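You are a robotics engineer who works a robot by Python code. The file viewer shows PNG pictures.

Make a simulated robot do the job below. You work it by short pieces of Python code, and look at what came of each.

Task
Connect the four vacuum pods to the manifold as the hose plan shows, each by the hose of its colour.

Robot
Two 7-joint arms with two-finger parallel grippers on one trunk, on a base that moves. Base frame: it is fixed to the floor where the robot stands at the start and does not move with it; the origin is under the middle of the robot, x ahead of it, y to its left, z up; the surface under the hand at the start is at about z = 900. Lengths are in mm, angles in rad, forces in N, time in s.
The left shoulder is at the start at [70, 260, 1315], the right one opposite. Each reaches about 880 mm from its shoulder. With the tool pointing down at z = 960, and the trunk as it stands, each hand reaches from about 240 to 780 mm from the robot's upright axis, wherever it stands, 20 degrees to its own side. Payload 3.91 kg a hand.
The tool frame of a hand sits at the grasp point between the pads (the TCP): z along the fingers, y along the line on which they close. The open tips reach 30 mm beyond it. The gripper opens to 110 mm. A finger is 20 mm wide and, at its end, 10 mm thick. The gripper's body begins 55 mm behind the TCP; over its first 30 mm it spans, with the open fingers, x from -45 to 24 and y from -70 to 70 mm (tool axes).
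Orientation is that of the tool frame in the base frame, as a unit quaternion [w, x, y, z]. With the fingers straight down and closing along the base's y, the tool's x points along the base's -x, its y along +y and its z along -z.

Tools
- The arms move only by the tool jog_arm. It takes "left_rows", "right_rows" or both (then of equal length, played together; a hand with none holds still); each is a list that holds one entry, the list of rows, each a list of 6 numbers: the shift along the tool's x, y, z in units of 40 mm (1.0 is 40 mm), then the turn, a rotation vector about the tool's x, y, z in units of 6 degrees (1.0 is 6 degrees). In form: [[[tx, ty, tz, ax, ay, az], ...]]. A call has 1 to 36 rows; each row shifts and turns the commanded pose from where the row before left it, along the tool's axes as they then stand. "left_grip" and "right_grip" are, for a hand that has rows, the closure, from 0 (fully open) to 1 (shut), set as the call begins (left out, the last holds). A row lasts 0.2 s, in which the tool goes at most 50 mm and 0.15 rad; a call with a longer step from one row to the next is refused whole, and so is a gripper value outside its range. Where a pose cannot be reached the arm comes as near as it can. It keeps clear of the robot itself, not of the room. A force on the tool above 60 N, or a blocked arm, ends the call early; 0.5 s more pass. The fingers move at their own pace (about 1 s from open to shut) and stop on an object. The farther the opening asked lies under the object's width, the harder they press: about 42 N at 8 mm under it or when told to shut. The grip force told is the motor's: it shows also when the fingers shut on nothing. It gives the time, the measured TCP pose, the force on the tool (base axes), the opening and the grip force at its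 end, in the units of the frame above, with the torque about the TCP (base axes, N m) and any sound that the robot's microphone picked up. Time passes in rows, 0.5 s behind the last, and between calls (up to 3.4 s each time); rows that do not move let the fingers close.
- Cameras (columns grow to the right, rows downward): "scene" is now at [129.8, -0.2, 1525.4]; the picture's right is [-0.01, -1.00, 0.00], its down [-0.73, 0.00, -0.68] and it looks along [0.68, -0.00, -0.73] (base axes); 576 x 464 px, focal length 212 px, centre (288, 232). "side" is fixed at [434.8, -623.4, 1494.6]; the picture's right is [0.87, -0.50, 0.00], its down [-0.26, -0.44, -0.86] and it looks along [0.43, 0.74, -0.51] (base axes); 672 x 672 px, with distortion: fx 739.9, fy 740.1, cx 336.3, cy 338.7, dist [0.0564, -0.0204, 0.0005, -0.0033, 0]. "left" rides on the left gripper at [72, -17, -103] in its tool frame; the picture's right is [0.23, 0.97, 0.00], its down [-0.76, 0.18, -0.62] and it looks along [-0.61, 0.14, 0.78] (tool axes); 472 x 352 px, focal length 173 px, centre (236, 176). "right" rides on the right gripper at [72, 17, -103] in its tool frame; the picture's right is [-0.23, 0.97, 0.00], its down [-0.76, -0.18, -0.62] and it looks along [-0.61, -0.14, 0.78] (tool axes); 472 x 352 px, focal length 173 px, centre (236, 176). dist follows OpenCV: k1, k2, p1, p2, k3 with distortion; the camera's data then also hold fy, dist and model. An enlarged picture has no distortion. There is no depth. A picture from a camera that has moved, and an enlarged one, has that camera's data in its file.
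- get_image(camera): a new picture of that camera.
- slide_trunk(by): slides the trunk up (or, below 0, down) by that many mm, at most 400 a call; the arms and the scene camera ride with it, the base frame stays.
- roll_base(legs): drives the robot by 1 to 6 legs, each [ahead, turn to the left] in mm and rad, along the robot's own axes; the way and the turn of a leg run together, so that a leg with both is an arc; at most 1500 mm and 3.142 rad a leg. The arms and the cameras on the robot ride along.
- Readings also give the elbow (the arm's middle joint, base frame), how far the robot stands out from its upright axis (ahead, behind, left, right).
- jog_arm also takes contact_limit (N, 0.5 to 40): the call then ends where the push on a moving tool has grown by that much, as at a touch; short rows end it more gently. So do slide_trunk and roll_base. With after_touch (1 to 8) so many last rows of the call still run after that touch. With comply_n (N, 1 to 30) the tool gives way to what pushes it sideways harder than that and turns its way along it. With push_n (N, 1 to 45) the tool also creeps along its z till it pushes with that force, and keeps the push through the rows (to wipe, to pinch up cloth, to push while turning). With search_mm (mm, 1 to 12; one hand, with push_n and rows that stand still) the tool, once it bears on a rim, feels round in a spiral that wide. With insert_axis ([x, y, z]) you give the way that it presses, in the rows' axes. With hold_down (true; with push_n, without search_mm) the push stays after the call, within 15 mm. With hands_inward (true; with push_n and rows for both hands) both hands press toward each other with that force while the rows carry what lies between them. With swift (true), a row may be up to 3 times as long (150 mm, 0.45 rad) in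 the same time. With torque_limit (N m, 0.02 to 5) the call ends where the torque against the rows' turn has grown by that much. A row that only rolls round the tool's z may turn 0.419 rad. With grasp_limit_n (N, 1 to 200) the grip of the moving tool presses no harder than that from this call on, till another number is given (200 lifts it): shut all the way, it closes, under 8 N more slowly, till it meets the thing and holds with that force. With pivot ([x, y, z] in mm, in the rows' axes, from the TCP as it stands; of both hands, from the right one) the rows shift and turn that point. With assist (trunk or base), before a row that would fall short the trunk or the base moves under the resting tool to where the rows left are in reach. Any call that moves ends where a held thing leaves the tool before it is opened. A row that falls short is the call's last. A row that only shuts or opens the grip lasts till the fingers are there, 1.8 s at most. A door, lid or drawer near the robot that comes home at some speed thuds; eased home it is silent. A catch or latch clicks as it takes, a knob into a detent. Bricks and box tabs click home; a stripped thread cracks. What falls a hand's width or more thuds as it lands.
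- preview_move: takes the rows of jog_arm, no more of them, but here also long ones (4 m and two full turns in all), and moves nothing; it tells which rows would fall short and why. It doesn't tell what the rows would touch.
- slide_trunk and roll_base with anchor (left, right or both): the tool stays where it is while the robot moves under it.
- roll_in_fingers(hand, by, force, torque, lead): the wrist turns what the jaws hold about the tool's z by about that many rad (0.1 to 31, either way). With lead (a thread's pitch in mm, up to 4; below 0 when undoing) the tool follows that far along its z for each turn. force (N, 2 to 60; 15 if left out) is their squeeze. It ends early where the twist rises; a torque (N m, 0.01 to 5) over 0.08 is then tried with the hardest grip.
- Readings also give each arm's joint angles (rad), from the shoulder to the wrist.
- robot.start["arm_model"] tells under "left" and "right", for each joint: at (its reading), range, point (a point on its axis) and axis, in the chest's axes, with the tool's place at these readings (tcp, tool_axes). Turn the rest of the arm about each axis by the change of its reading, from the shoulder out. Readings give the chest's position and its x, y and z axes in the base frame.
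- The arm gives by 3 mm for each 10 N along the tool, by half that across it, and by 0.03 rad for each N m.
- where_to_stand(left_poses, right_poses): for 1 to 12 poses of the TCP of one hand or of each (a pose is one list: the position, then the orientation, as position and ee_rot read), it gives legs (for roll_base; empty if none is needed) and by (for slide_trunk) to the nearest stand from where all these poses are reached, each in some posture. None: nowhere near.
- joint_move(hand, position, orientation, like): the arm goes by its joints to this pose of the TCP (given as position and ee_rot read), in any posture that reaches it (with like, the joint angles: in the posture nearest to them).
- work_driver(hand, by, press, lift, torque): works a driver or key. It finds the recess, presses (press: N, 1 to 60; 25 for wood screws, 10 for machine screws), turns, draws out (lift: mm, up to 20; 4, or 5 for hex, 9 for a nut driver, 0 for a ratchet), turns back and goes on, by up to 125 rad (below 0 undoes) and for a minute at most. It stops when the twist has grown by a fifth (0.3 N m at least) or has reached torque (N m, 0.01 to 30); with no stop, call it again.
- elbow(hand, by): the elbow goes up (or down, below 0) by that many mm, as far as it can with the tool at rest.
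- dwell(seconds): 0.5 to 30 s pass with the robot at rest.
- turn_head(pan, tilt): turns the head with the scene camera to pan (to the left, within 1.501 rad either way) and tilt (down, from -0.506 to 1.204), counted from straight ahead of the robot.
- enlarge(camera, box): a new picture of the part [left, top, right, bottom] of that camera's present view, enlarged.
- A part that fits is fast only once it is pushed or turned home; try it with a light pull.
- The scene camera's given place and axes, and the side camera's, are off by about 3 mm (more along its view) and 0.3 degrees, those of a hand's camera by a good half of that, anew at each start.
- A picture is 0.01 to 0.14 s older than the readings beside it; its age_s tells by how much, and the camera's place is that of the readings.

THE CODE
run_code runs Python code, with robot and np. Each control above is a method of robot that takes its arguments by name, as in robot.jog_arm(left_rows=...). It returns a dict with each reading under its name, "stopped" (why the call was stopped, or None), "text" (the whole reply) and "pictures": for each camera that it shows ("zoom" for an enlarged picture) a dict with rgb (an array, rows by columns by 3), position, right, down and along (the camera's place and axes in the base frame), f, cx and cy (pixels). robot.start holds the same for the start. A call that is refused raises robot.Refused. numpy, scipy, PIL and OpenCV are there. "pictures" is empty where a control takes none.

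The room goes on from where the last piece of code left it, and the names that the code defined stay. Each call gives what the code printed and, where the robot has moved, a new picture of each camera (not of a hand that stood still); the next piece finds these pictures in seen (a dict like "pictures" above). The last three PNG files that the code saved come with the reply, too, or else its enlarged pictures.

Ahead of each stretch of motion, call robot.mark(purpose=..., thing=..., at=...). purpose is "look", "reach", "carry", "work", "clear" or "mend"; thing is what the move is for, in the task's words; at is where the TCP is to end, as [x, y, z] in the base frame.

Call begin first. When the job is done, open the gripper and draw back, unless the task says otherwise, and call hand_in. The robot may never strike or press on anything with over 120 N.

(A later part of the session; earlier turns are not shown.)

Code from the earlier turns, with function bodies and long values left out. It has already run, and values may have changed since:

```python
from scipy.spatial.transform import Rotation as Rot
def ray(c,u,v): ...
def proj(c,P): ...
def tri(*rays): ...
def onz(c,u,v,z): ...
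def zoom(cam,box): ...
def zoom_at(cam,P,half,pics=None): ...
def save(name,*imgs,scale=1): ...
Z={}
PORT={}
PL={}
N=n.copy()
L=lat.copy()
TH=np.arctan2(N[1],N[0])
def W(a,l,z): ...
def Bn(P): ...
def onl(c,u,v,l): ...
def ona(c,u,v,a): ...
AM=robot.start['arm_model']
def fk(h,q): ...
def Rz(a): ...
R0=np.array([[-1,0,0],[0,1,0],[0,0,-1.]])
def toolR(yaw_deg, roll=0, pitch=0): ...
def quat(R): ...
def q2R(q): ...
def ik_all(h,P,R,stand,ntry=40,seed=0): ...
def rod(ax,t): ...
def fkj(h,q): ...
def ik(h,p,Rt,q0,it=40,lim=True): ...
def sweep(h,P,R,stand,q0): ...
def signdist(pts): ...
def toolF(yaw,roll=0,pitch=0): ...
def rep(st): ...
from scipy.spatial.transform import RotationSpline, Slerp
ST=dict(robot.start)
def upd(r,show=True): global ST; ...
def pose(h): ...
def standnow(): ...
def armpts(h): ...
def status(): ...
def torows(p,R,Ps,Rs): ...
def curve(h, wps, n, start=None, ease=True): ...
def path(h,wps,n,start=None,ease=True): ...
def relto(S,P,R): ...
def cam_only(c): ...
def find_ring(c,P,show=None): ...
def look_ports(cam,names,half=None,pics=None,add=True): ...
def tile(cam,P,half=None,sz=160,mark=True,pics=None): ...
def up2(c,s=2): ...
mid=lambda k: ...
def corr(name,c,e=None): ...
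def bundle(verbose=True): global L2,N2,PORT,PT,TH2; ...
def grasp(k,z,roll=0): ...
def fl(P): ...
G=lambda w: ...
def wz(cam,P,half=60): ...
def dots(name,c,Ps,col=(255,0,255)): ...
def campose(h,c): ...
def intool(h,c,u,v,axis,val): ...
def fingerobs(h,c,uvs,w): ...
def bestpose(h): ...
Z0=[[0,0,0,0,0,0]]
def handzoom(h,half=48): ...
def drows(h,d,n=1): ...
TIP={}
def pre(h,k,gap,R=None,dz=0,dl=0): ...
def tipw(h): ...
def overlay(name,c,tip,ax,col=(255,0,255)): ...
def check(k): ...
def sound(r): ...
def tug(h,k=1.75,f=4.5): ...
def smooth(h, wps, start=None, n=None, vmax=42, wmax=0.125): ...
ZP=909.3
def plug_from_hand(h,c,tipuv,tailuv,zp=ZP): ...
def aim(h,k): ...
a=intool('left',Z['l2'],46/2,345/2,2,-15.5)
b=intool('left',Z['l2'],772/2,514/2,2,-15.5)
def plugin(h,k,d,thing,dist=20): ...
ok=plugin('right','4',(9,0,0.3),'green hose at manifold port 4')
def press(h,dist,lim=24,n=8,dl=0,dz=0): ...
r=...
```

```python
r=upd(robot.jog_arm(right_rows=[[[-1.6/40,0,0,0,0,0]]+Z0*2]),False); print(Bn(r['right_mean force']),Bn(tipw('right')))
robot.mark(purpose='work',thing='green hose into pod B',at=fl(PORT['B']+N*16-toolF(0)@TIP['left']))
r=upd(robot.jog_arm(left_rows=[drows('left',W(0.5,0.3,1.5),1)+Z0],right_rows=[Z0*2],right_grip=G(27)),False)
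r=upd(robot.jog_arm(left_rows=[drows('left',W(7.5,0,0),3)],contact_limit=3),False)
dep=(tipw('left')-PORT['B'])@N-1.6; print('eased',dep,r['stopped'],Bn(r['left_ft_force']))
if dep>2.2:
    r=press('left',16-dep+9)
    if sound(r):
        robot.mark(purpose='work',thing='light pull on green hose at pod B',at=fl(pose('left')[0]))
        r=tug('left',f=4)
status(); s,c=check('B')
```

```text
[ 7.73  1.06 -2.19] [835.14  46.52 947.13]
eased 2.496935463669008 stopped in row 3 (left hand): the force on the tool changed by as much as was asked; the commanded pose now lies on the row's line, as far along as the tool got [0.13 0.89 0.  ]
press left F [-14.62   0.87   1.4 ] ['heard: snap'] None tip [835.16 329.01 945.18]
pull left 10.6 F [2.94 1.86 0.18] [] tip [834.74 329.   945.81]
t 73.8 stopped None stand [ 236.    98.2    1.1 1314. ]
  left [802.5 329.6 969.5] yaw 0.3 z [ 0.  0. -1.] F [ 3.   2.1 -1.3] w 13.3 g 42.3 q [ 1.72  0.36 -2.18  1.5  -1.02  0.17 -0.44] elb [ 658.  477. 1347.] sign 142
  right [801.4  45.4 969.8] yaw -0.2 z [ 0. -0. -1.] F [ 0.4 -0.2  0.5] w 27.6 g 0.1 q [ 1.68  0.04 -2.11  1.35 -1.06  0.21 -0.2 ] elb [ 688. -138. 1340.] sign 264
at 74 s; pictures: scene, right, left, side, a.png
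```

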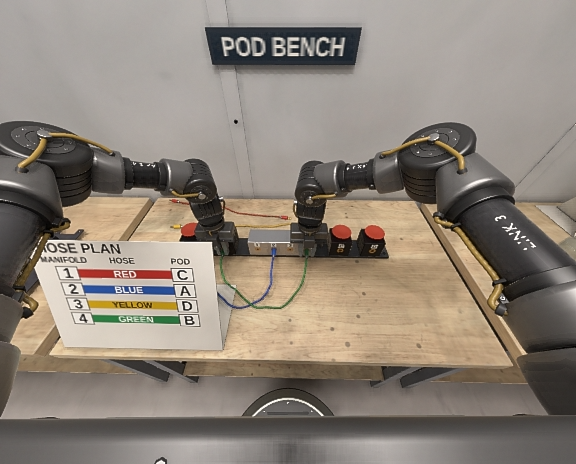

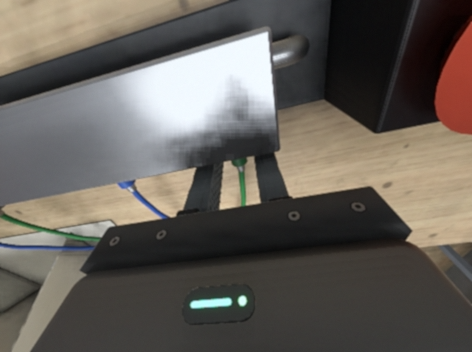

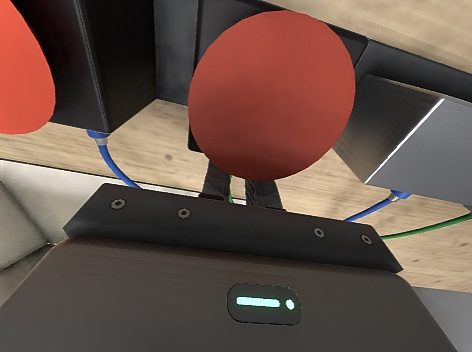

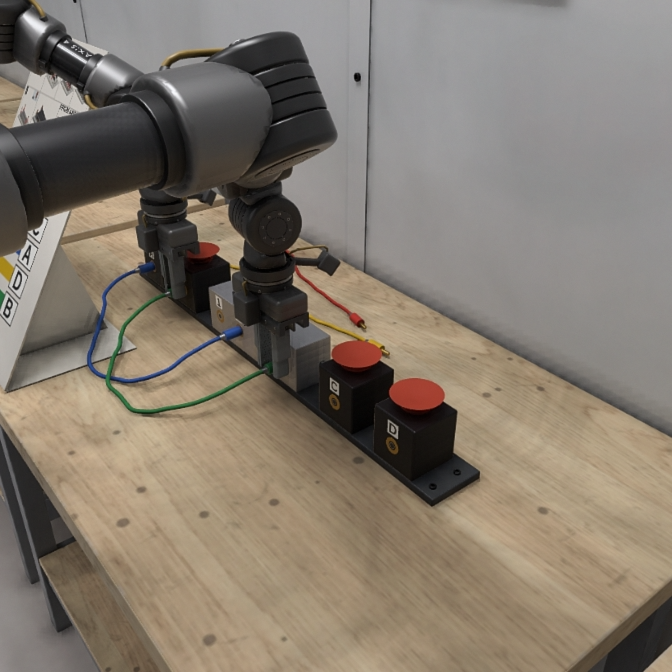

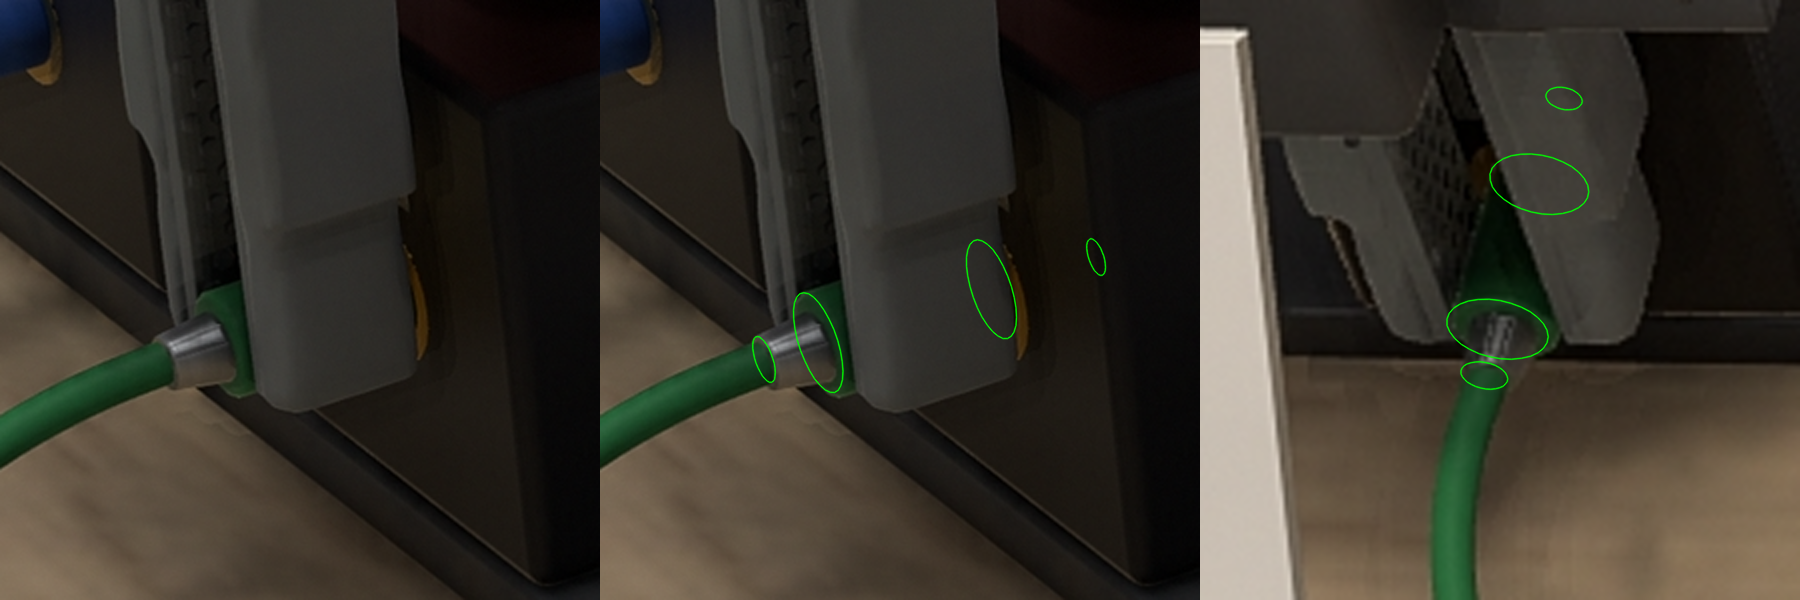

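```python
def show(h,name,P,R,st,q0=[1.7,0.3,-2.1,1.3,-1,0.1,0]):
    o=sweep(h,P,R,st,q0)
    if not o: print(name,st,'none'); return
    m=min(o,key=lambda s:abs(s[0][2]+2.15)); print(name,st,len(o),m[0],m[1][3].round(),'j3 range',round(min(s[0][2] for s in o),2),round(max(s[0][2] for s in o),2))
for th in(30,35,40):
    for roll in(0,4,7):
        P,R=grasp('redR',933.5,roll); show('right','red roll%d'%roll,P,R,(236,98,th,1315))
print(Bn(P),Bn(R[:,2]))
for th in(20,25,28):
    P,R=grasp('yelR',933.5,0); show('right','yel',P,R,(236,98,th,1315))
for P,yaw,roll,pitch in[((1000,130,1100),-95,12,0),((970,130,1330),-85,28,0),((940,110,1560),-70,45,0),((940,110,1560),-40,30,30),((940,110,1560),0,0,45),((940,110,1560),0,0,-45)]:
    R=toolF(yaw,roll,pitch); print(Bn(R[:,2]),Bn(R[:,0])); show('right',str(P),W(*P),R,(236,98,35,1315))
for P,yaw,roll,pitch in[((730,-300,1500),-30,15,30),((730,-280,1430),-10,0,25),((730,-280,1430),0,0,0),((750,-100,1300),10,0,10),((780,215,1080),0,0,0),((803,215,970),0,0,0)]:
    for th in(3,10):
        show('right',str(P),W(*P),toolF(yaw,roll,pitch),(236,98,th,1315))
for P,yaw in[((680,-200,933),-90),((650,-330,933),-90),((803,-179,970),0)]:
    show('right',str(P),W(*P),toolF(yaw),(236,98,10,1315))
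```

```text
red roll0 (236, 98, 30, 1315) 3 [ 1.47  0.17 -2.56  0.39 -0.91  0.83  1.29] [ 772.   51. 1250.] j3 range -2.56 -2.56
red roll4 (236, 98, 30, 1315) 13 [ 1.43  0.17 -2.22  0.29 -1.15  0.52  1.02] [ 768.   57. 1243.] j3 range -2.54 -2.22
red roll7 (236, 98, 30, 1315) 20 [ 1.5   0.29 -2.18  0.63 -1.06  0.34  1.21] [ 787.   18. 1272.] j3 range -2.54 -1.59
red roll0 (236, 98, 35, 1315) 16 [ 1.39  0.24 -2.14  0.14 -1.27  0.56  0.84] [ 778.   81. 1231.] j3 range -2.55 -2.02
red roll4 (236, 98, 35, 1315) 49 [ 1.53  0.46 -2.17  0.78 -1.06  0.33  1.25] [ 812.    7. 1283.] j3 range -2.54 0.33
red roll7 (236, 98, 35, 1315) 49 [ 1.54  0.49 -2.16  0.88 -1.04  0.23  1.3 ] [ 815.   -4. 1289.] j3 range -2.54 0.31
red roll0 (236, 98, 40, 1315) 20 [ 1.55  0.6  -2.19  0.85 -1.06  0.39  1.25] [ 831.    5. 1289.] j3 range -2.56 -1.12
red roll4 (236, 98, 40, 1315) 18 [ 1.57  0.64 -2.17  0.97 -1.03  0.26  1.32] [ 833.   -8. 1296.] j3 range -2.49 -1.14
red roll7 (236, 98, 40, 1315) 18 [ 1.58  0.66 -2.17  1.05 -1.02  0.17  1.37] [ 834.  -16. 1300.] j3 range -2.5 -1.12
[1015.18  131.73  933.5 ] [ 0.12 -0.02 -0.99]
yel (236, 98, 20, 1315) 11 [ 1.46  0.11 -2.33  0.39 -1.09  0.65  0.76] [ 749.  -13. 1252.] j3 range -2.56 -2.33
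yel (236, 98, 25, 1315) 48 [ 1.52  0.36 -2.17  0.75 -1.09  0.4   0.86] [ 784.  -56. 1281.] j3 range -2.52 0.37
yel (236, 98, 28, 1315) 18 [ 1.55  0.48 -2.15  0.88 -1.08  0.34  0.91] [ 798.  -70. 1289.] j3 range -2.52 -1.25
[ 0.21 -0.02 -0.98] [-0.09 -1.    0.  ]
(1000, 130, 1100) (236, 98, 35, 1315) 11 [ 1.91  0.6  -2.16  1.27 -1.23  0.18  1.35] [ 810.  -54. 1408.] j3 range -2.56 -1.83
[ 0.47  0.04 -0.88] [ 0.09 -1.    0.  ]
(970, 130, 1330) (236, 98, 35, 1315) 8 [ 2.38  0.6  -2.16  1.49 -1.41  0.18  1.28] [ 748.  -95. 1540.] j3 range -2.55 -2.08
[ 0.66  0.24 -0.71] [ 0.34 -0.94  0.  ]
(940, 110, 1560) (236, 98, 35, 1315) 7 [ 2.72  0.54 -2.12  1.25 -1.47  0.27  0.82] [ 666. -128. 1617.] j3 range -2.5 -2.12
[ 0.66  0.01 -0.75] [ 0.5  -0.75  0.43]
(940, 110, 1560) (236, 98, 35, 1315) 3 [ 2.74  0.31 -2.42  1.12 -1.47  0.44  0.33] [ 632.  -58. 1644.] j3 range -2.5 -2.42
[ 0.71 -0.   -0.71] [ 0.71 -0.    0.71]
(940, 110, 1560) (236, 98, 35, 1315) 4 [ 2.75  0.34 -2.37  1.2  -1.47  0.34 -0.45] [ 633.  -70. 1643.] j3 range -2.52 -2.37
[-0.71  0.   -0.71] [ 0.71 -0.   -0.71]
(940, 110, 1560) (236, 98, 35, 1315) none
(730, -300, 1500) (236, 98, 3, 1315) none
(730, -300, 1500) (236, 98, 10, 1315) none
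(730, -280, 1430) (236, 98, 3, 1315) 4 [ 2.87  0.75 -2.28  1.81 -1.47  0.51 -0.52] [ 431. -392. 1593.] j3 range -2.44 -2.28
(730, -280, 1430) (236, 98, 10, 1315) none
(730, -280, 1430) (236, 98, 3, 1315) none
(730, -280, 1430) (236, 98, 10, 1315) none
(750, -100, 1300) (236, 98, 3, 1315) 11 [ 2.52  0.47 -2.18  1.92 -1.12  0.57 -0.33] [ 545. -297. 1587.] j3 range -2.54 -1.87
(750, -100, 1300) (236, 98, 10, 1315) 9 [ 2.54  0.65 -2.13  2.03 -1.27  0.54 -0.29] [ 575. -317. 1568.] j3 range -2.51 -1.97
(780, 215, 1080) (236, 98, 3, 1315) 11 [ 1.89 -0.35 -2.14  1.07 -1.09  0.58 -0.04] [ 644.   15. 1407.] j3 range -2.35 -1.84
(780, 215, 1080) (236, 98, 10, 1315) 14 [ 1.93 -0.18 -2.17  1.3  -1.01  0.51  0.12] [ 679.    5. 1430.] j3 range -2.52 -1.78
(803, 215, 970) (236, 98, 3, 1315) none
(803, 215, 970) (236, 98, 10, 1315) 16 [ 1.63 -0.2  -2.12  1.02 -1.11  0.33 -0.11] [ 692.   18. 1321.] j3 range -2.56 -1.62
(680, -200, 933) (236, 98, 10, 1315) 13 [ 1.62  0.98 -2.15  2.13 -1.09 -0.25  1.26] [ 632. -401. 1310.] j3 range -2.49 -1.52
(650, -330, 933) (236, 98, 10, 1315) 21 [ 1.65  1.37 -2.15  2.07 -1.11 -0.22  0.82] [ 515. -488. 1306.] j3 range -2.52 -0.79
(803, -179, 970) (236, 98, 10, 1315) 13 [ 1.75  0.78 -2.19  1.73 -1.07  0.05 -0.48] [ 674. -341. 1348.] j3 range -2.52 -1.57
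at 74 s; pictures: none, as the robot has not moved
```

```python
def tilted(yaw,ta,tl):
    # fingers-down frame with plug yaw, then tilted so that the fingers lean by ta toward +a and tl toward +l (deg)
    rv=np.radians(-ta*L+tl*N); return Rot.from_rotvec(rv).as_matrix()@toolF(yaw)
print(Bn(tilted(0,30,0)[:,2]),Bn(tilted(0,0,30)[:,2]))
RG=np.array(AM['right']['range'])
def margin(q): return np.minimum(q-RG[:,0],RG[:,1]-q)
def best(P,R,st):
    o=sweep('right',W(*P),R,st,[2.2,0.5,-2.1,1.4,-1,0.2,0])
    o=[s for s in o if s[0][2]<-1 and s[0][0]>0]
    if not o: return None
    return max(o,key=lambda s:margin(s[0]).min())
for zt in(1315,1420):
  for P,th,yaw in[((950,110,1560),37,-50),((760,-350,1530),10,-30),((720,-330,1420),10,-15),((700,-150,1280),10,0)]:
    print(P,zt)
    for ta,tl in[(20,0),(40,0),(60,0),(20,-20),(40,-20),(60,-20),(30,-40),(40,20),(60,20)]:
        b=best(P,tilted(yaw,ta,tl),(236,98,th,zt))
        if b: print('   ',ta,tl,b[0],round(margin(b[0]).min(),2),b[1][3].round())
```

```text
[ 0.5  -0.   -0.87] [ 0.    0.5  -0.87]
(950, 110, 1560) 1315
    40 0 [ 2.75  0.31 -2.5   1.07 -1.47  0.49  0.32] 0.0 [ 637.  -46. 1644.]
    60 0 [ 2.85  0.43 -2.43  1.52 -1.34  0.05  0.66] 0.12 [ 631. -103. 1646.]
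    40 20 [ 2.82  0.56 -2.34  1.3  -1.29  0.42  0.53] 0.14 [ 658. -139. 1624.]
    60 20 [ 2.82  0.7  -2.18  1.64 -1.29 -0.08  0.7 ] 0.15 [ 674. -179. 1600.]
(760, -350, 1530) 1315
(720, -330, 1420) 1315
(700, -150, 1280) 1315
    20 0 [ 2.83  0.72 -2.41  2.39 -1.07  0.33  0.05] 0.12 [ 503. -358. 1591.]
    20 -20 [ 2.77  0.4  -2.43  2.39 -1.15  0.34  0.16] 0.13 [ 522. -248. 1638.]
    30 -40 [ 2.7   0.05 -2.48  2.48 -1.22  0.23  0.41] 0.04 [ 531. -114. 1647.]
(950, 110, 1560) 1420
    40 0 [ 2.74  0.48 -2.45  1.55 -1.34  0.27  0.68] 0.11 [ 669.  -99. 1727.]
    60 0 [ 2.76  0.52 -2.43  1.84 -1.33 -0.15  0.93] 0.13 [ 669. -116. 1725.]
    60 -20 [ 2.68  0.29 -2.54  1.72 -1.47 -0.06  0.88] 0.0 [ 652.  -29. 1738.]
    40 20 [ 2.75  0.76 -2.27  1.68 -1.23  0.16  0.75] 0.22 [ 698. -184. 1681.]
    60 20 [ 2.73  0.82 -2.21  1.95 -1.26 -0.29  0.9 ] 0.2 [ 707. -198. 1666.]
(760, -350, 1530) 1420
    60 20 [ 2.88  1.54 -1.83  2.01 -1.46  0.1  -0.32] 0.01 [ 434. -515. 1457.]
(720, -330, 1420) 1420
    60 20 [ 1.62  1.88 -1.01  2.36 -0.99 -0.01 -0.52] 0.15 [ 324. -525. 1432.]
(700, -150, 1280) 1420
    20 -20 [ 2.5   0.33 -2.51  2.49 -1.07  0.01  0.38] 0.02 [ 603. -210. 1695.]
at 74 s; pictures: none, as the robot has not moved
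```

```python
def relR(yaw,tf,tl=0):   # in the robot's own frame: plug yaw, fingers leaning forward by tf and left by tl
    return Rot.from_rotvec(np.radians([tl,-tf,0])).as_matrix()@Rz(np.radians(yaw+180))@R0
def rel2w(st,p,R):
    Rc=Rz(TH+np.radians(st[2])); return W(st[0],st[1],0)+Rc@np.array(p,float), Rc@R
st=(236,98,8,1315)
for p in[(640,-380,1560),(620,-300,1560),(580,-340,1560),(540,-380,1540),(520,-380,1450),(500,-330,1420),(500,-200,1300)]:
    print(p,Bn(rel2w(st,p,R0)[0]).round())
    for tf,tl in[(15,0),(30,0),(45,0),(15,15),(30,15),(45,15),(30,30),(45,30),(60,15)]:
        P,R=rel2w(st,p,relR(-20,tf,tl)); b=best(Bn(P),R,st)
        if b and margin(b[0]).min()>0.05: print('   ',tf,tl,b[0],round(margin(b[0]).min(),2))
```

```text
(640, -380, 1560) [ 923. -189. 1560.]
    45 0 [ 2.66  0.47 -2.26  1.05 -1.22  0.5  -0.65] 0.25
    45 15 [ 2.63  0.57 -2.19  1.02 -1.14  0.64 -0.61] 0.33
    45 30 [ 2.58  0.68 -2.11  1.02 -1.03  0.75 -0.53] 0.39
    60 15 [ 2.55  0.8  -1.88  1.36 -1.08  0.2  -0.51] 0.39
(620, -300, 1560) [ 892. -113. 1560.]
    45 0 [ 2.71  0.41 -2.23  1.25 -1.18  0.47 -0.4 ] 0.25
    30 15 [ 2.61  0.26 -2.43  0.76 -1.31  1.07 -0.69] 0.14
    45 15 [ 2.65  0.55 -2.07  1.25 -1.15  0.51 -0.37] 0.32
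    30 30 [ 2.6   0.44 -2.27  0.9  -1.11  1.07 -0.45] 0.29
    45 30 [ 2.55  0.69 -1.9   1.27 -1.08  0.55 -0.33] 0.39
    60 15 [ 2.6   0.72 -1.9   1.54 -1.06  0.13 -0.27] 0.36
(580, -340, 1560) [ 858. -158. 1560.]
    30 0 [ 2.73  0.29 -2.46  0.97 -1.4   0.87 -0.74] 0.07
    45 0 [ 2.8   0.53 -2.22  1.38 -1.23  0.45 -0.42] 0.17
    30 15 [ 2.72  0.41 -2.39  0.98 -1.31  0.98 -0.66] 0.15
    45 15 [ 2.73  0.67 -2.07  1.36 -1.21  0.51 -0.4 ] 0.24
    30 30 [ 2.69  0.56 -2.27  1.03 -1.19  1.04 -0.51] 0.28
    45 30 [ 2.63  0.81 -1.9   1.36 -1.14  0.56 -0.36] 0.32
    60 15 [ 2.63  0.85 -1.81  1.63 -1.17  0.14 -0.31] 0.29
(540, -380, 1540) [ 824. -203. 1540.]
    30 0 [ 2.86  0.46 -2.47  1.27 -1.33  0.78 -0.63] 0.1
    45 0 [ 2.84  0.71 -2.13  1.55 -1.35  0.36 -0.44] 0.12
    30 15 [ 2.83  0.58 -2.38  1.23 -1.29  0.89 -0.6 ] 0.14
    45 15 [ 2.8   0.82 -2.06  1.52 -1.26  0.48 -0.42] 0.17
    30 30 [ 2.76  0.72 -2.24  1.2  -1.26  0.95 -0.54] 0.2
    45 30 [ 2.69  0.95 -1.9   1.49 -1.2   0.56 -0.38] 0.26
    60 15 [ 2.7   1.   -1.82  1.76 -1.22  0.15 -0.33] 0.24
(520, -380, 1450) [ 804. -206. 1450.]
    15 0 [ 2.77  0.5  -2.48  1.42 -1.39  0.83 -0.6 ] 0.07
    30 0 [ 2.84  0.69 -2.33  1.7  -1.28  0.52 -0.36] 0.13
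    45 0 [ 2.79  0.88 -2.1   1.92 -1.31  0.19 -0.23] 0.16
    15 15 [ 2.76  0.62 -2.44  1.39 -1.32  0.95 -0.58] 0.13
    30 15 [ 2.77  0.85 -2.19  1.65 -1.27  0.6  -0.37] 0.19
    45 15 [ 2.75  1.02 -2.03  1.88 -1.2   0.3  -0.26] 0.22
    30 30 [ 2.72  0.98 -2.12  1.62 -1.16  0.7  -0.34] 0.25
    45 30 [ 2.62  1.16 -1.87  1.84 -1.12  0.4  -0.27] 0.35
    60 15 [ 2.62  1.17 -1.82  2.07 -1.17  0.   -0.22] 0.29
(500, -330, 1420) [ 777. -159. 1420.]
    15 0 [ 2.81  0.52 -2.42  1.69 -1.24  0.77 -0.29] 0.15
    30 0 [ 2.78  0.72 -2.15  1.9  -1.31  0.44 -0.13] 0.15
    45 0 [ 2.76  0.84 -2.04  2.12 -1.3   0.14  0.01] 0.17
    15 15 [ 2.74  0.71 -2.26  1.66 -1.26  0.81 -0.29] 0.21
    30 15 [ 2.74  0.88 -2.1   1.88 -1.21  0.51 -0.13] 0.22
    45 15 [ 2.72  1.01 -1.98  2.09 -1.17  0.21 -0.03] 0.25
    30 30 [ 2.62  1.04 -1.95  1.86 -1.13  0.57 -0.12] 0.33
    45 30 [ 2.57  1.17 -1.83  2.06 -1.06  0.28 -0.07] 0.4
    60 15 [ 2.52  1.13 -1.7   2.28 -1.23 -0.1   0.02] 0.24
(500, -200, 1300) [ 759.  -30. 1300.]
    15 0 [ 2.56  0.42 -2.2   1.99 -1.04  0.48  0.27] 0.37
    30 0 [ 2.56  0.47 -2.12  2.19 -1.07  0.16  0.42] 0.33
    45 0 [ 2.72  0.33 -2.38  2.37 -0.84 -0.19  0.59] 0.15
    15 15 [ 2.47  0.63 -2.08  2.02 -0.98  0.45  0.25] 0.49
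    30 15 [ 2.36  0.72 -1.84  2.21 -1.13  0.11  0.34] 0.3
    45 15 [ 2.68  0.58 -2.36  2.39 -0.7  -0.25  0.45] 0.13
    30 30 [ 2.03  0.91 -1.44  2.22 -1.16  0.09  0.25] 0.29
    45 30 [ 2.64  0.78 -2.43  2.39 -0.47 -0.26  0.26] 0.13
at 74 s; pictures: none, as the robot has not moved
```

```python
S2=(236,98,37,1315)
Pg,Rg=grasp('redR',1075,4); Pr,Rr=relto(S2,Pg,Rg); print(Bn(Pg),Bn(Pr))
Rmid=Slerp([0,1],Rot.from_matrix([toolF(0),Rr]))(0.45).as_matrix()
pr0,Rr0=bestpose('right'); pl0,Rl0=bestpose('left')
rr=smooth('right',[(W(795,44,1050),toolF(0)),(W(820,-130,1080),Rmid),(Pr,Rr)],(pr0-3*N,Rr0))
lr=Z0*3+smooth('left',[(W(795,331,1060),toolF(0)),(W(785,360,1220),toolF(0)),(W(735,405,1295),toolF(0))],(pl0-2*N,Rl0),n=len(rr)-3)
print(len(rr))
pv=robot.preview_move(left_rows=[lr],right_rows=[rr])['text']; print(pv)
if 'every row is in reach' in pv:
    robot.mark(purpose='clear',thing='green hose',at=fl(Pr))
    r=upd(robot.jog_arm(left_rows=[lr],right_rows=[rr],left_grip=G(28),right_grip=G(25))); print(sound(r))
    if not r['stopped']:
        robot.mark(purpose='reach',thing='red hose',at=fl(Pg))
        r=upd(robot.roll_base(legs=[[0,float(np.radians(37-standnow()[2]))]])); print(sound(r))
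```

```text
[1006.73  133.41 1075.  ] [ 879.11 -324.64 1075.  ]
24
every row is in reach
t 79.0 stopped None stand [ 235.4   97.5    1.1 1315.9]
  left [ 735.9  404.7 1293.1] yaw 0.3 z [-0.  0. -1.] F [ 0.4 -0.1  0.6] w 28.4 g 0.0 q [ 2.46  0.54 -2.23  1.74 -1.33  0.7  -0.56] elb [ 522.  541. 1568.] sign 327
  right [ 880.1 -324.7 1073.9] yaw -137.3 z [ 0.04 -0.05 -1.  ] F [-0.5 -0.5  0.4] w 25.4 g 0.1 q [ 1.82  0.61 -2.11  1.06 -1.3   0.31  1.29] elb [ 634. -348. 1380.] sign 566
[]
t 81.3 stopped None stand [ 237.3   96.8   37.7 1315.7]
  left [ 454.8  641.5 1293.3] yaw 36.8 z [-0. -0. -1.] F [ 0.5 -1.   0.3] w 28.4 g 0.1 q [ 2.46  0.54 -2.23  1.74 -1.33  0.7  -0.56] elb [ 205.  622. 1563.] sign 373
  right [1006.8  143.7 1074.1] yaw -100.5 z [ 0.06 -0.01 -1.  ] F [0.8 0.7 0.6] w 25.4 g 0.0 q [ 1.82  0.61 -2.11  1.06 -1.3   0.3   1.29] elb [ 820.  -18. 1378.] sign 361
[]
at 81 s; pictures: scene, right, left, side
```

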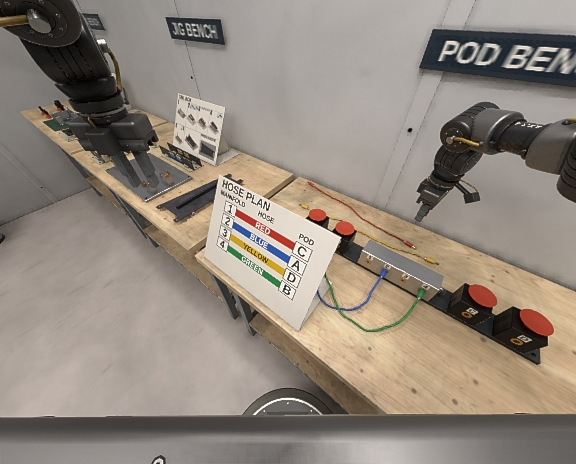

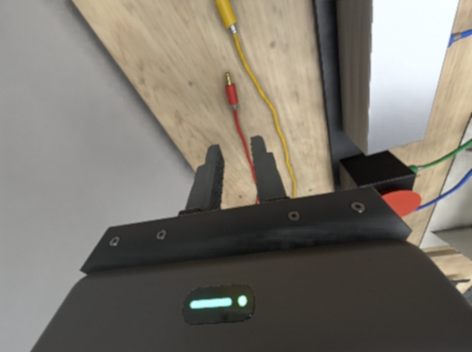

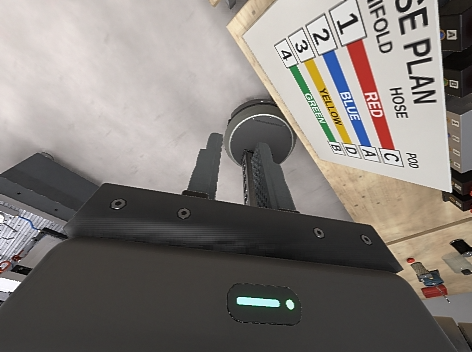

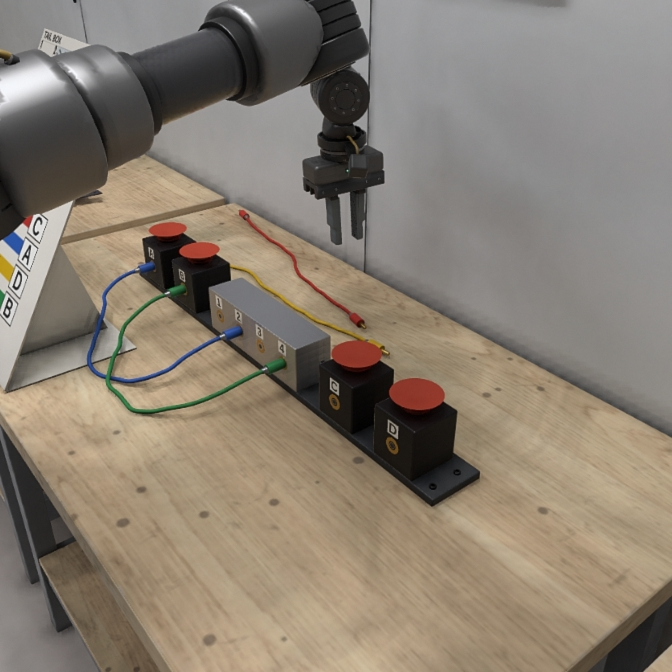

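```python
P,R=grasp('redR',965,3.5); P2,R2=grasp('redR',934,3.5)
rr=smooth('right',[(P,R)],vmax=30)
pv=robot.preview_move(right_rows=[rr+path('right',[(1,P2,R2)],3,(P,R))])['text']; print(pv)
if 'every row is in reach' in pv:
    robot.mark(purpose='reach',thing='red hose',at=fl(P2))
    r=upd(robot.jog_arm(right_rows=[rr+Z0]))
Z['r']=wz('right',mid('redR'))
save('a.png',dots('right',Z['r'],PL['redR']),scale=2); print(Bn(P),Bn(bestpose('right')[0]))
```

```text
every row is in reach
t 83.1 stopped None stand [ 235.3   97.7   37.7 1314.9]
  left [ 453.1  643.9 1292.9] yaw 36.8 z [-0. -0. -1.] F [-0.6 -0.3  0.3] w 28.4 g 0.0 q [ 2.46  0.54 -2.23  1.74 -1.33  0.7  -0.56] elb [ 205.  622. 1563.] sign 373
  right [1011.9  131.9  966.4] yaw -101.1 z [ 0.06 -0.01 -1.  ] F [ 0.4  0.5 -0.1] w 25.4 g 0.1 q [ 1.6   0.61 -2.09  0.96 -1.14  0.24  1.27] elb [ 825.  -15. 1305.] sign 338
[1014.75  131.81  965.  ] [1012.42  132.55  966.03]
at 83 s; pictures: scene, right, side, a.png
```

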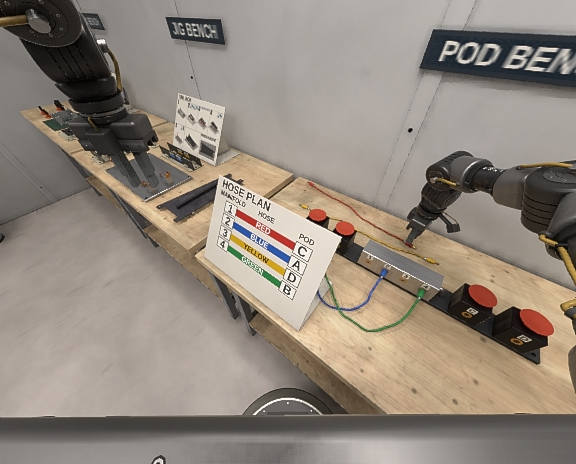

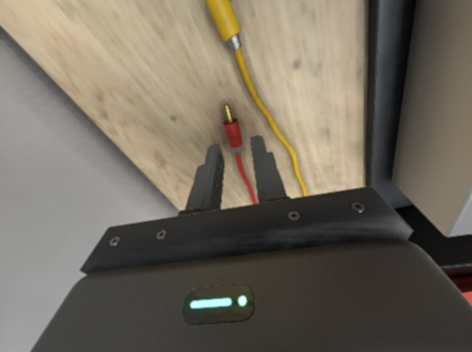

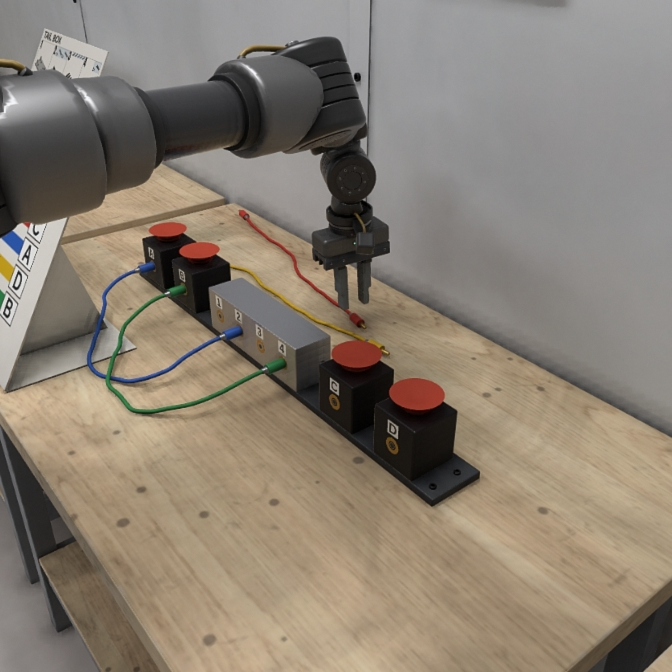

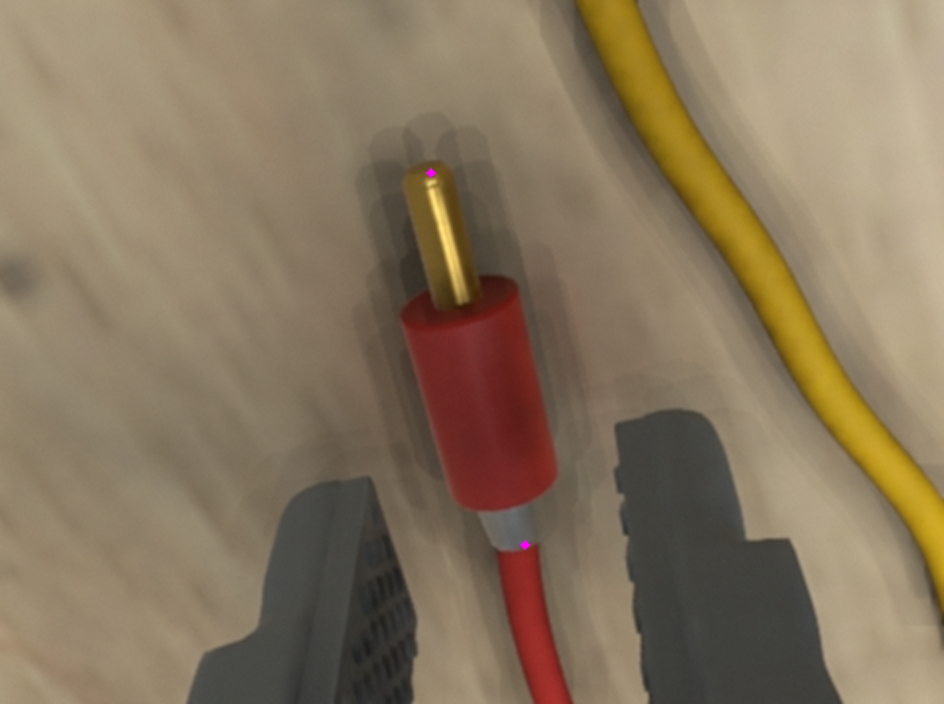

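```python
PL['redR']=plug_from_hand('right',Z['r'],(213.5,84),(259,272))
def pick(h,k,thing,roll=0,z=933.5):
    P,R=grasp(k,z,roll)
    rr=smooth(h,[(P-R[:,2]*12,R),(P,R)],n=6)
    robot.mark(purpose='reach',thing=thing,at=fl(P))
    r=upd(robot.jog_arm(**{h+'_rows':[rr]},contact_limit=5),False)
    e=bestpose(h)[0]-P; print('error',Bn(e),'tool',R.T@e,r['stopped'],Bn(r[h+'_ft_force']))
    if not r['stopped'] and abs(e[2])<1.5 and np.abs(R.T@e).max()<2.5:
        r=upd(robot.jog_arm(**{h+'_rows':[Z0],h+'_grip':1}),False)
    status(); Z['r']=handzoom(h); save('a.png',Z['r']['rgb'],scale=2); print(Bn(bestpose(h)[0]))
    return P,R
P,R=pick('right','redR','red hose',3.5,933.8)
```

```text
right tip [1011.83   99.57  909.3 ] tail [1022.37  149.09  909.3 ] len 50.6
error [ 0.88 -1.42  0.75] tool [ 1.2  -1.19 -0.68] None [0.11 0.79 0.4 ]
t 85.5 stopped None stand [ 235.4   97.8   37.7 1314.9]
  left [ 453.1  643.9 1292.9] yaw 36.8 z [-0. -0. -1.] F [0.4 0.7 0.6] w 28.4 g 0.0 q [ 2.46  0.54 -2.23  1.74 -1.33  0.7  -0.56] elb [ 205.  622. 1563.] sign 372
  right [1017.6  128.2  934.2] yaw -102.0 z [ 0.06 -0.01 -1.  ] F [-0.1  0.3  0.6] w 13.6 g 42.3 q [ 1.52  0.57 -2.1   0.86 -1.09  0.26  1.25] elb [ 824.   -3. 1283.] sign 324
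[1017.89  128.87  934.4 ]
at 86 s; pictures: scene, right, side, a.png
```

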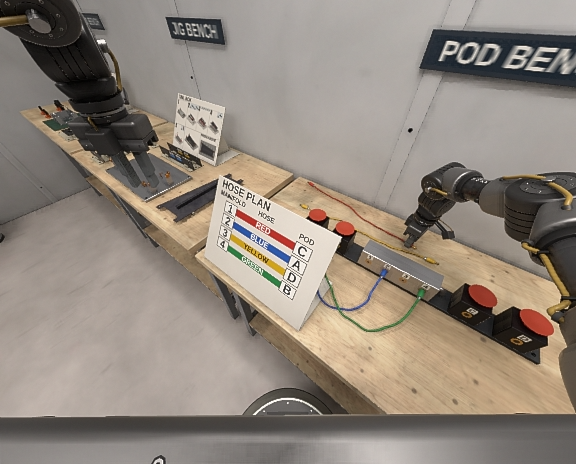

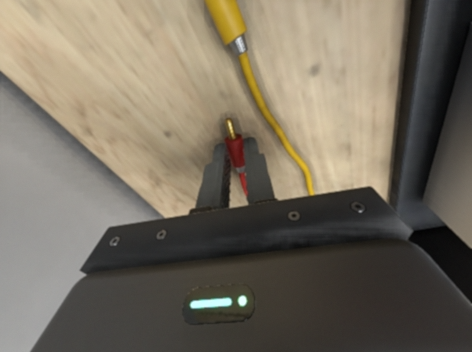

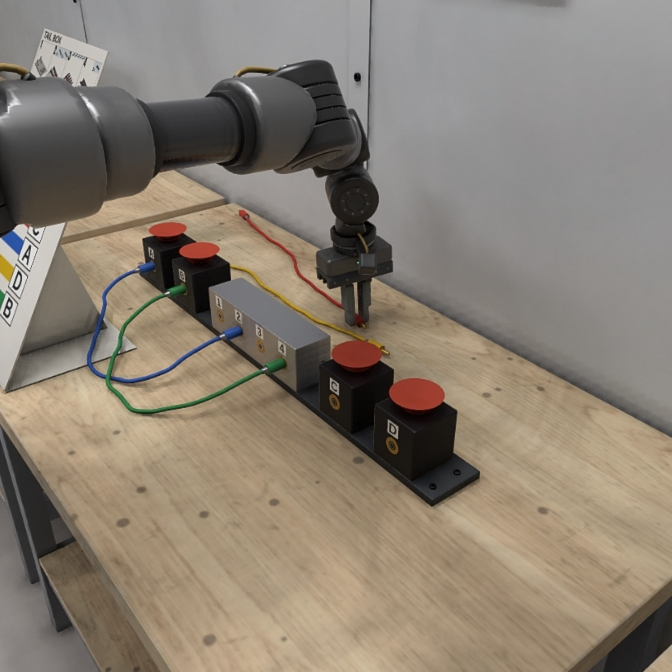

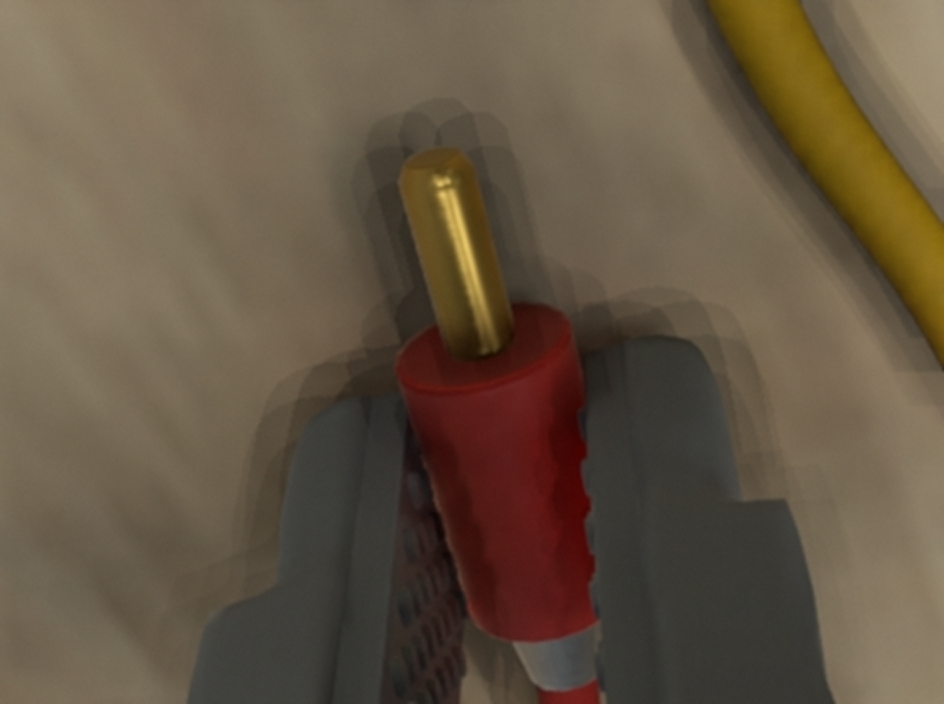

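```python
p,R=bestpose('right'); TIP['right']=intool('right',Z['r'],217,80,2,(p[2]-ZP)+0.3); print(TIP['right'])
wp=[(W(1015,132,1060),tilted(-101,8,0)),(W(1015,140,1300),tilted(-92,32,10)),(W(1005,135,1450),tilted(-80,48,20)),(W(975,130,1560),tilted(-68,52,26))]
rr=smooth('right',wp,vmax=26); print(len(rr))
q=ST['right_joint angles']
for P,R in wp:
    b=best(Bn(P),R,standnow()); print(Bn(P),Bn(R[:,0]),None if b is None else (b[0],margin(b[0]).min()))
pv=robot.preview_move(right_rows=[rr])['text']; print(pv)
if 'every row is in reach' in pv:
    robot.mark(purpose='carry',thing='red hose',at=fl(wp[-1][0]))
    r=upd(robot.jog_arm(right_rows=[rr])); print(sound(r))
```

```text
[30.45  0.12 25.4 ]
27
[1015.  132. 1060.] [-0.19 -0.98 -0.03] (array([ 1.85,  0.64, -2.24,  1.17, -1.14,  0.27,  1.4 ]), np.float64(0.32388631861734263))
[1015.  140. 1300.] [ 0.02 -0.98 -0.18] (array([ 2.37,  0.72, -2.26,  1.52, -1.19,  0.07,  1.41]), np.float64(0.2769413520915269))
[1005.  135. 1450.] [ 0.25 -0.95 -0.17] (array([ 2.61,  0.75, -2.22,  1.57, -1.18, -0.03,  1.19]), np.float64(0.2899461294372834))
[ 975.  130. 1560.] [ 0.41 -0.91 -0.07] (array([ 2.73,  0.71, -2.12,  1.44, -1.25,  0.05,  0.91]), np.float64(0.21200358453061918))
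every row is in reach
t 91.3 stopped None stand [ 235.2   97.6   37.7 1314.8]
  left [ 453.   643.7 1292.9] yaw 36.8 z [-0. -0. -1.] F [ 0.5 -0.5 -0.1] w 28.4 g 0.1 q [ 2.46  0.54 -2.23  1.74 -1.33  0.7  -0.56] elb [ 205.  622. 1563.] sign 373
  right [ 974.3  132.1 1559.6] yaw -66.3 z [ 0.76  0.37 -0.53] F [ 0.1  0.2 -1. ] w 13.6 g 41.9 q [ 2.67  0.73 -1.98  1.43 -1.35 -0.02  0.88] elb [ 710. -157. 1577.] sign 417
[]
at 92 s; pictures: scene, right, side
```

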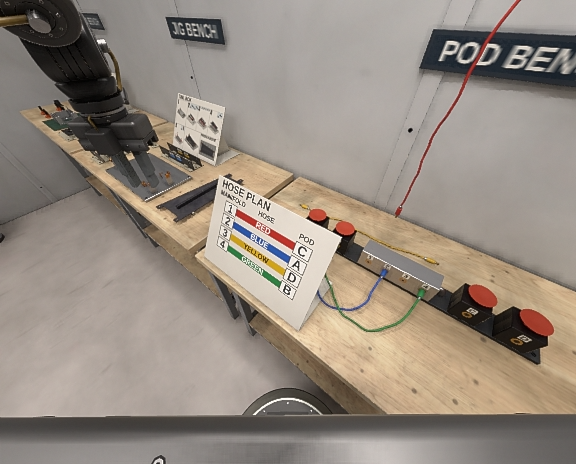

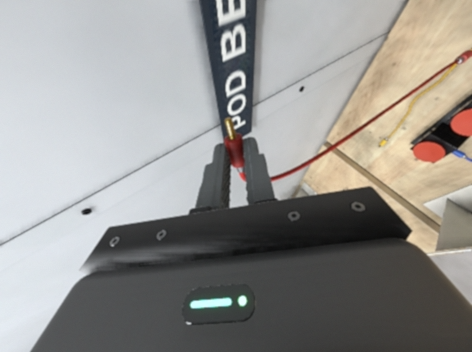

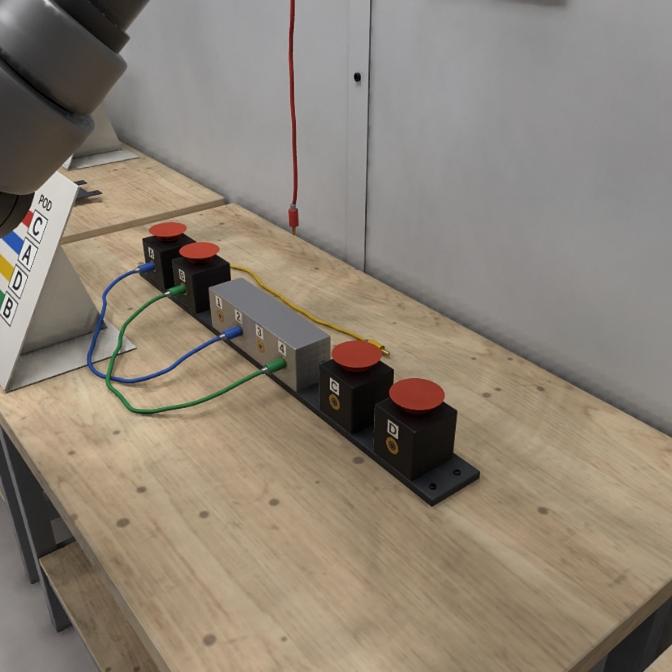

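```python
t,e=tri(ray(corr('scene',seen['scene']),396,218),ray(corr('side',seen['side']),293,235)); print(Bn(t),e)
for th in(5,7):
    st=(235.5,97.6,th,1315)
    for p,yaw,tf,tl in[((590,-400,1550),-65,42,28),((530,-400,1535),-25,40,30),((490,-395,1440),-5,28,25),((500,-250,1320),10,15,12),((520,-60,1180),5,5,3)]:
        P,R=rel2w(st,p,relR(yaw,tf,tl)); b=best(Bn(P),R,st); print(th,Bn(P).round(),Bn(R[:,0]),None if b is None else (b[0],round(margin(b[0]).min(),2)))
    for roll in(0,-6,6):
        R=toolF(0,roll)
        for a in(770,805): show('right','port1 roll %d z %s'%(roll,Bn(R[:,2])),W(a,215,946)-R@[0,0,25],R,st)
p,R=bestpose('right'); Rc=Rz(TH+np.radians(standnow()[2])); print('rel',Rc.T@(p-W(235.5,97.6,0)),Rc.T@R)
```

```text
[ 952.56  208.85 1047.39] [0.2033712033939488, 0.2033712033940712]
5 [ 858. -249. 1550.] [ 0.54 -0.83 -0.12] (array([ 2.68,  0.77, -2.13,  1.17, -1.14,  0.74,  0.24]), np.float64(0.28))
5 [ 798. -255. 1535.] [ 0.81 -0.45  0.36] (array([ 2.76,  0.92, -2.03,  1.41, -1.24,  0.69, -0.38]), np.float64(0.21))
5 [ 758. -253. 1440.] [ 0.9  -0.1   0.42] (array([ 2.77,  1.01, -2.11,  1.68, -1.3 ,  0.68, -0.65]), np.float64(0.16))
5 [ 755. -108. 1320.] [0.93 0.23 0.29] (array([ 2.55,  0.68, -2.14,  1.97, -1.06,  0.53, -0.41]), np.float64(0.41))
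5 [ 759.   83. 1180.] [0.98 0.17 0.09] (array([ 2.18,  0.13, -2.07,  1.75, -1.  ,  0.43, -0.02]), np.float64(0.46))
port1 roll 0 z [ 0.  0. -1.] (235.5, 97.6, 5, 1315) 14 [ 1.66 -0.32 -2.16  1.06 -1.06  0.36 -0.04] [ 666.   17. 1329.] j3 range -2.46 -1.68
port1 roll 0 z [ 0.  0. -1.] (235.5, 97.6, 5, 1315) 15 [ 1.58 -0.37 -2.13  0.76 -1.17  0.4  -0.28] [ 656.   35. 1303.] j3 range -2.42 -1.59
port1 roll -6 z [-0.   -0.1  -0.99] (235.5, 97.6, 5, 1315) none
port1 roll -6 z [-0.   -0.1  -0.99] (235.5, 97.6, 5, 1315) none
port1 roll 6 z [ 0.    0.1  -0.99] (235.5, 97.6, 5, 1315) 17 [ 1.69 -0.23 -2.17  1.2  -0.9   0.32  0.04] [ 679.  -14. 1340.] j3 range -2.54 -1.54
port1 roll 6 z [ 0.    0.1  -0.99] (235.5, 97.6, 5, 1315) 18 [ 1.64 -0.26 -2.16  0.99 -0.96  0.39 -0.11] [ 675.   -2. 1323.] j3 range -2.53 -1.46
7 [ 870. -228. 1550.] [ 0.57 -0.81 -0.12] (array([ 2.68,  0.77, -2.13,  1.17, -1.14,  0.74,  0.24]), np.float64(0.28))
7 [ 810. -235. 1535.] [ 0.83 -0.43  0.36] (array([ 2.76,  0.92, -2.03,  1.41, -1.24,  0.69, -0.38]), np.float64(0.21))
7 [ 770. -235. 1440.] [ 0.91 -0.07  0.42] (array([ 2.77,  1.01, -2.11,  1.68, -1.3 ,  0.68, -0.65]), np.float64(0.16))
7 [ 762.  -90. 1320.] [0.92 0.26 0.29] (array([ 2.55,  0.68, -2.14,  1.97, -1.06,  0.53, -0.41]), np.float64(0.41))
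7 [ 759.  101. 1180.] [0.97 0.21 0.09] (array([ 2.18,  0.13, -2.07,  1.75, -1.  ,  0.43, -0.02]), np.float64(0.46))
port1 roll 0 z [ 0.  0. -1.] (235.5, 97.6, 7, 1315) 15 [ 1.66 -0.26 -2.14  1.12 -1.06  0.33 -0.  ] [ 678.   13. 1332.] j3 range -2.51 -1.66
port1 roll 0 z [ 0.  0. -1.] (235.5, 97.6, 7, 1315) 16 [ 1.62 -0.3  -2.16  0.89 -1.11  0.4  -0.18] [ 671.   28. 1315.] j3 range -2.51 -1.61
port1 roll -6 z [-0.   -0.1  -0.99] (235.5, 97.6, 7, 1315) 10 [ 1.63 -0.36 -2.15  0.95 -1.21  0.38 -0.11] [ 660.   47. 1319.] j3 range -2.33 -1.82
port1 roll -6 z [-0.   -0.1  -0.99] (235.5, 97.6, 7, 1315) none
port1 roll 6 z [ 0.    0.1  -0.99] (235.5, 97.6, 7, 1315) 17 [ 1.69 -0.18 -2.16  1.26 -0.9   0.29  0.07] [ 690.  -16. 1343.] j3 range -2.55 -1.53
port1 roll 6 z [ 0.    0.1  -0.99] (235.5, 97.6, 7, 1315) 18 [ 1.65 -0.2  -2.15  1.06 -0.96  0.36 -0.08] [ 687.   -7. 1326.] j3 range -2.53 -1.44
rel [ 607.36 -424.16 1559.29] [[-0.24 -0.5   0.83]
 [-0.97  0.18 -0.17]
 [-0.07 -0.85 -0.53]]
at 96 s; pictures: none, as the robot has not moved
```

```python
p,R=bestpose('right'); dth=np.radians(6-standnow()[2]); C=W(*standnow()[:2],0)
robot.mark(purpose='carry',thing='red hose',at=fl(C+Rz(dth)@(p-C)))
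r=upd(robot.roll_base(legs=[[0,float(dth)]])); print(sound(r))
```

```text
t 97.7 stopped None stand [ 235.8   99.2    5.1 1315.3]
  left [ 713.6  438.6 1292.9] yaw 3.9 z [-0.  0. -1.] F [ 0.5 -0.5 -0.1] w 28.4 g 0.0 q [ 2.46  0.54 -2.23  1.74 -1.33  0.7  -0.56] elb [ 492.  555. 1565.] sign 322
  right [ 875.5 -272.6 1560.6] yaw -99.0 z [ 0.84 -0.1  -0.53] F [-0.6  0.2 -0.5] w 13.6 g 42.7 q [ 2.69  0.73 -2.02  1.44 -1.33 -0.01  0.89] elb [ 492. -373. 1580.] sign 553
[]
at 98 s; pictures: scene, right, left, side
```

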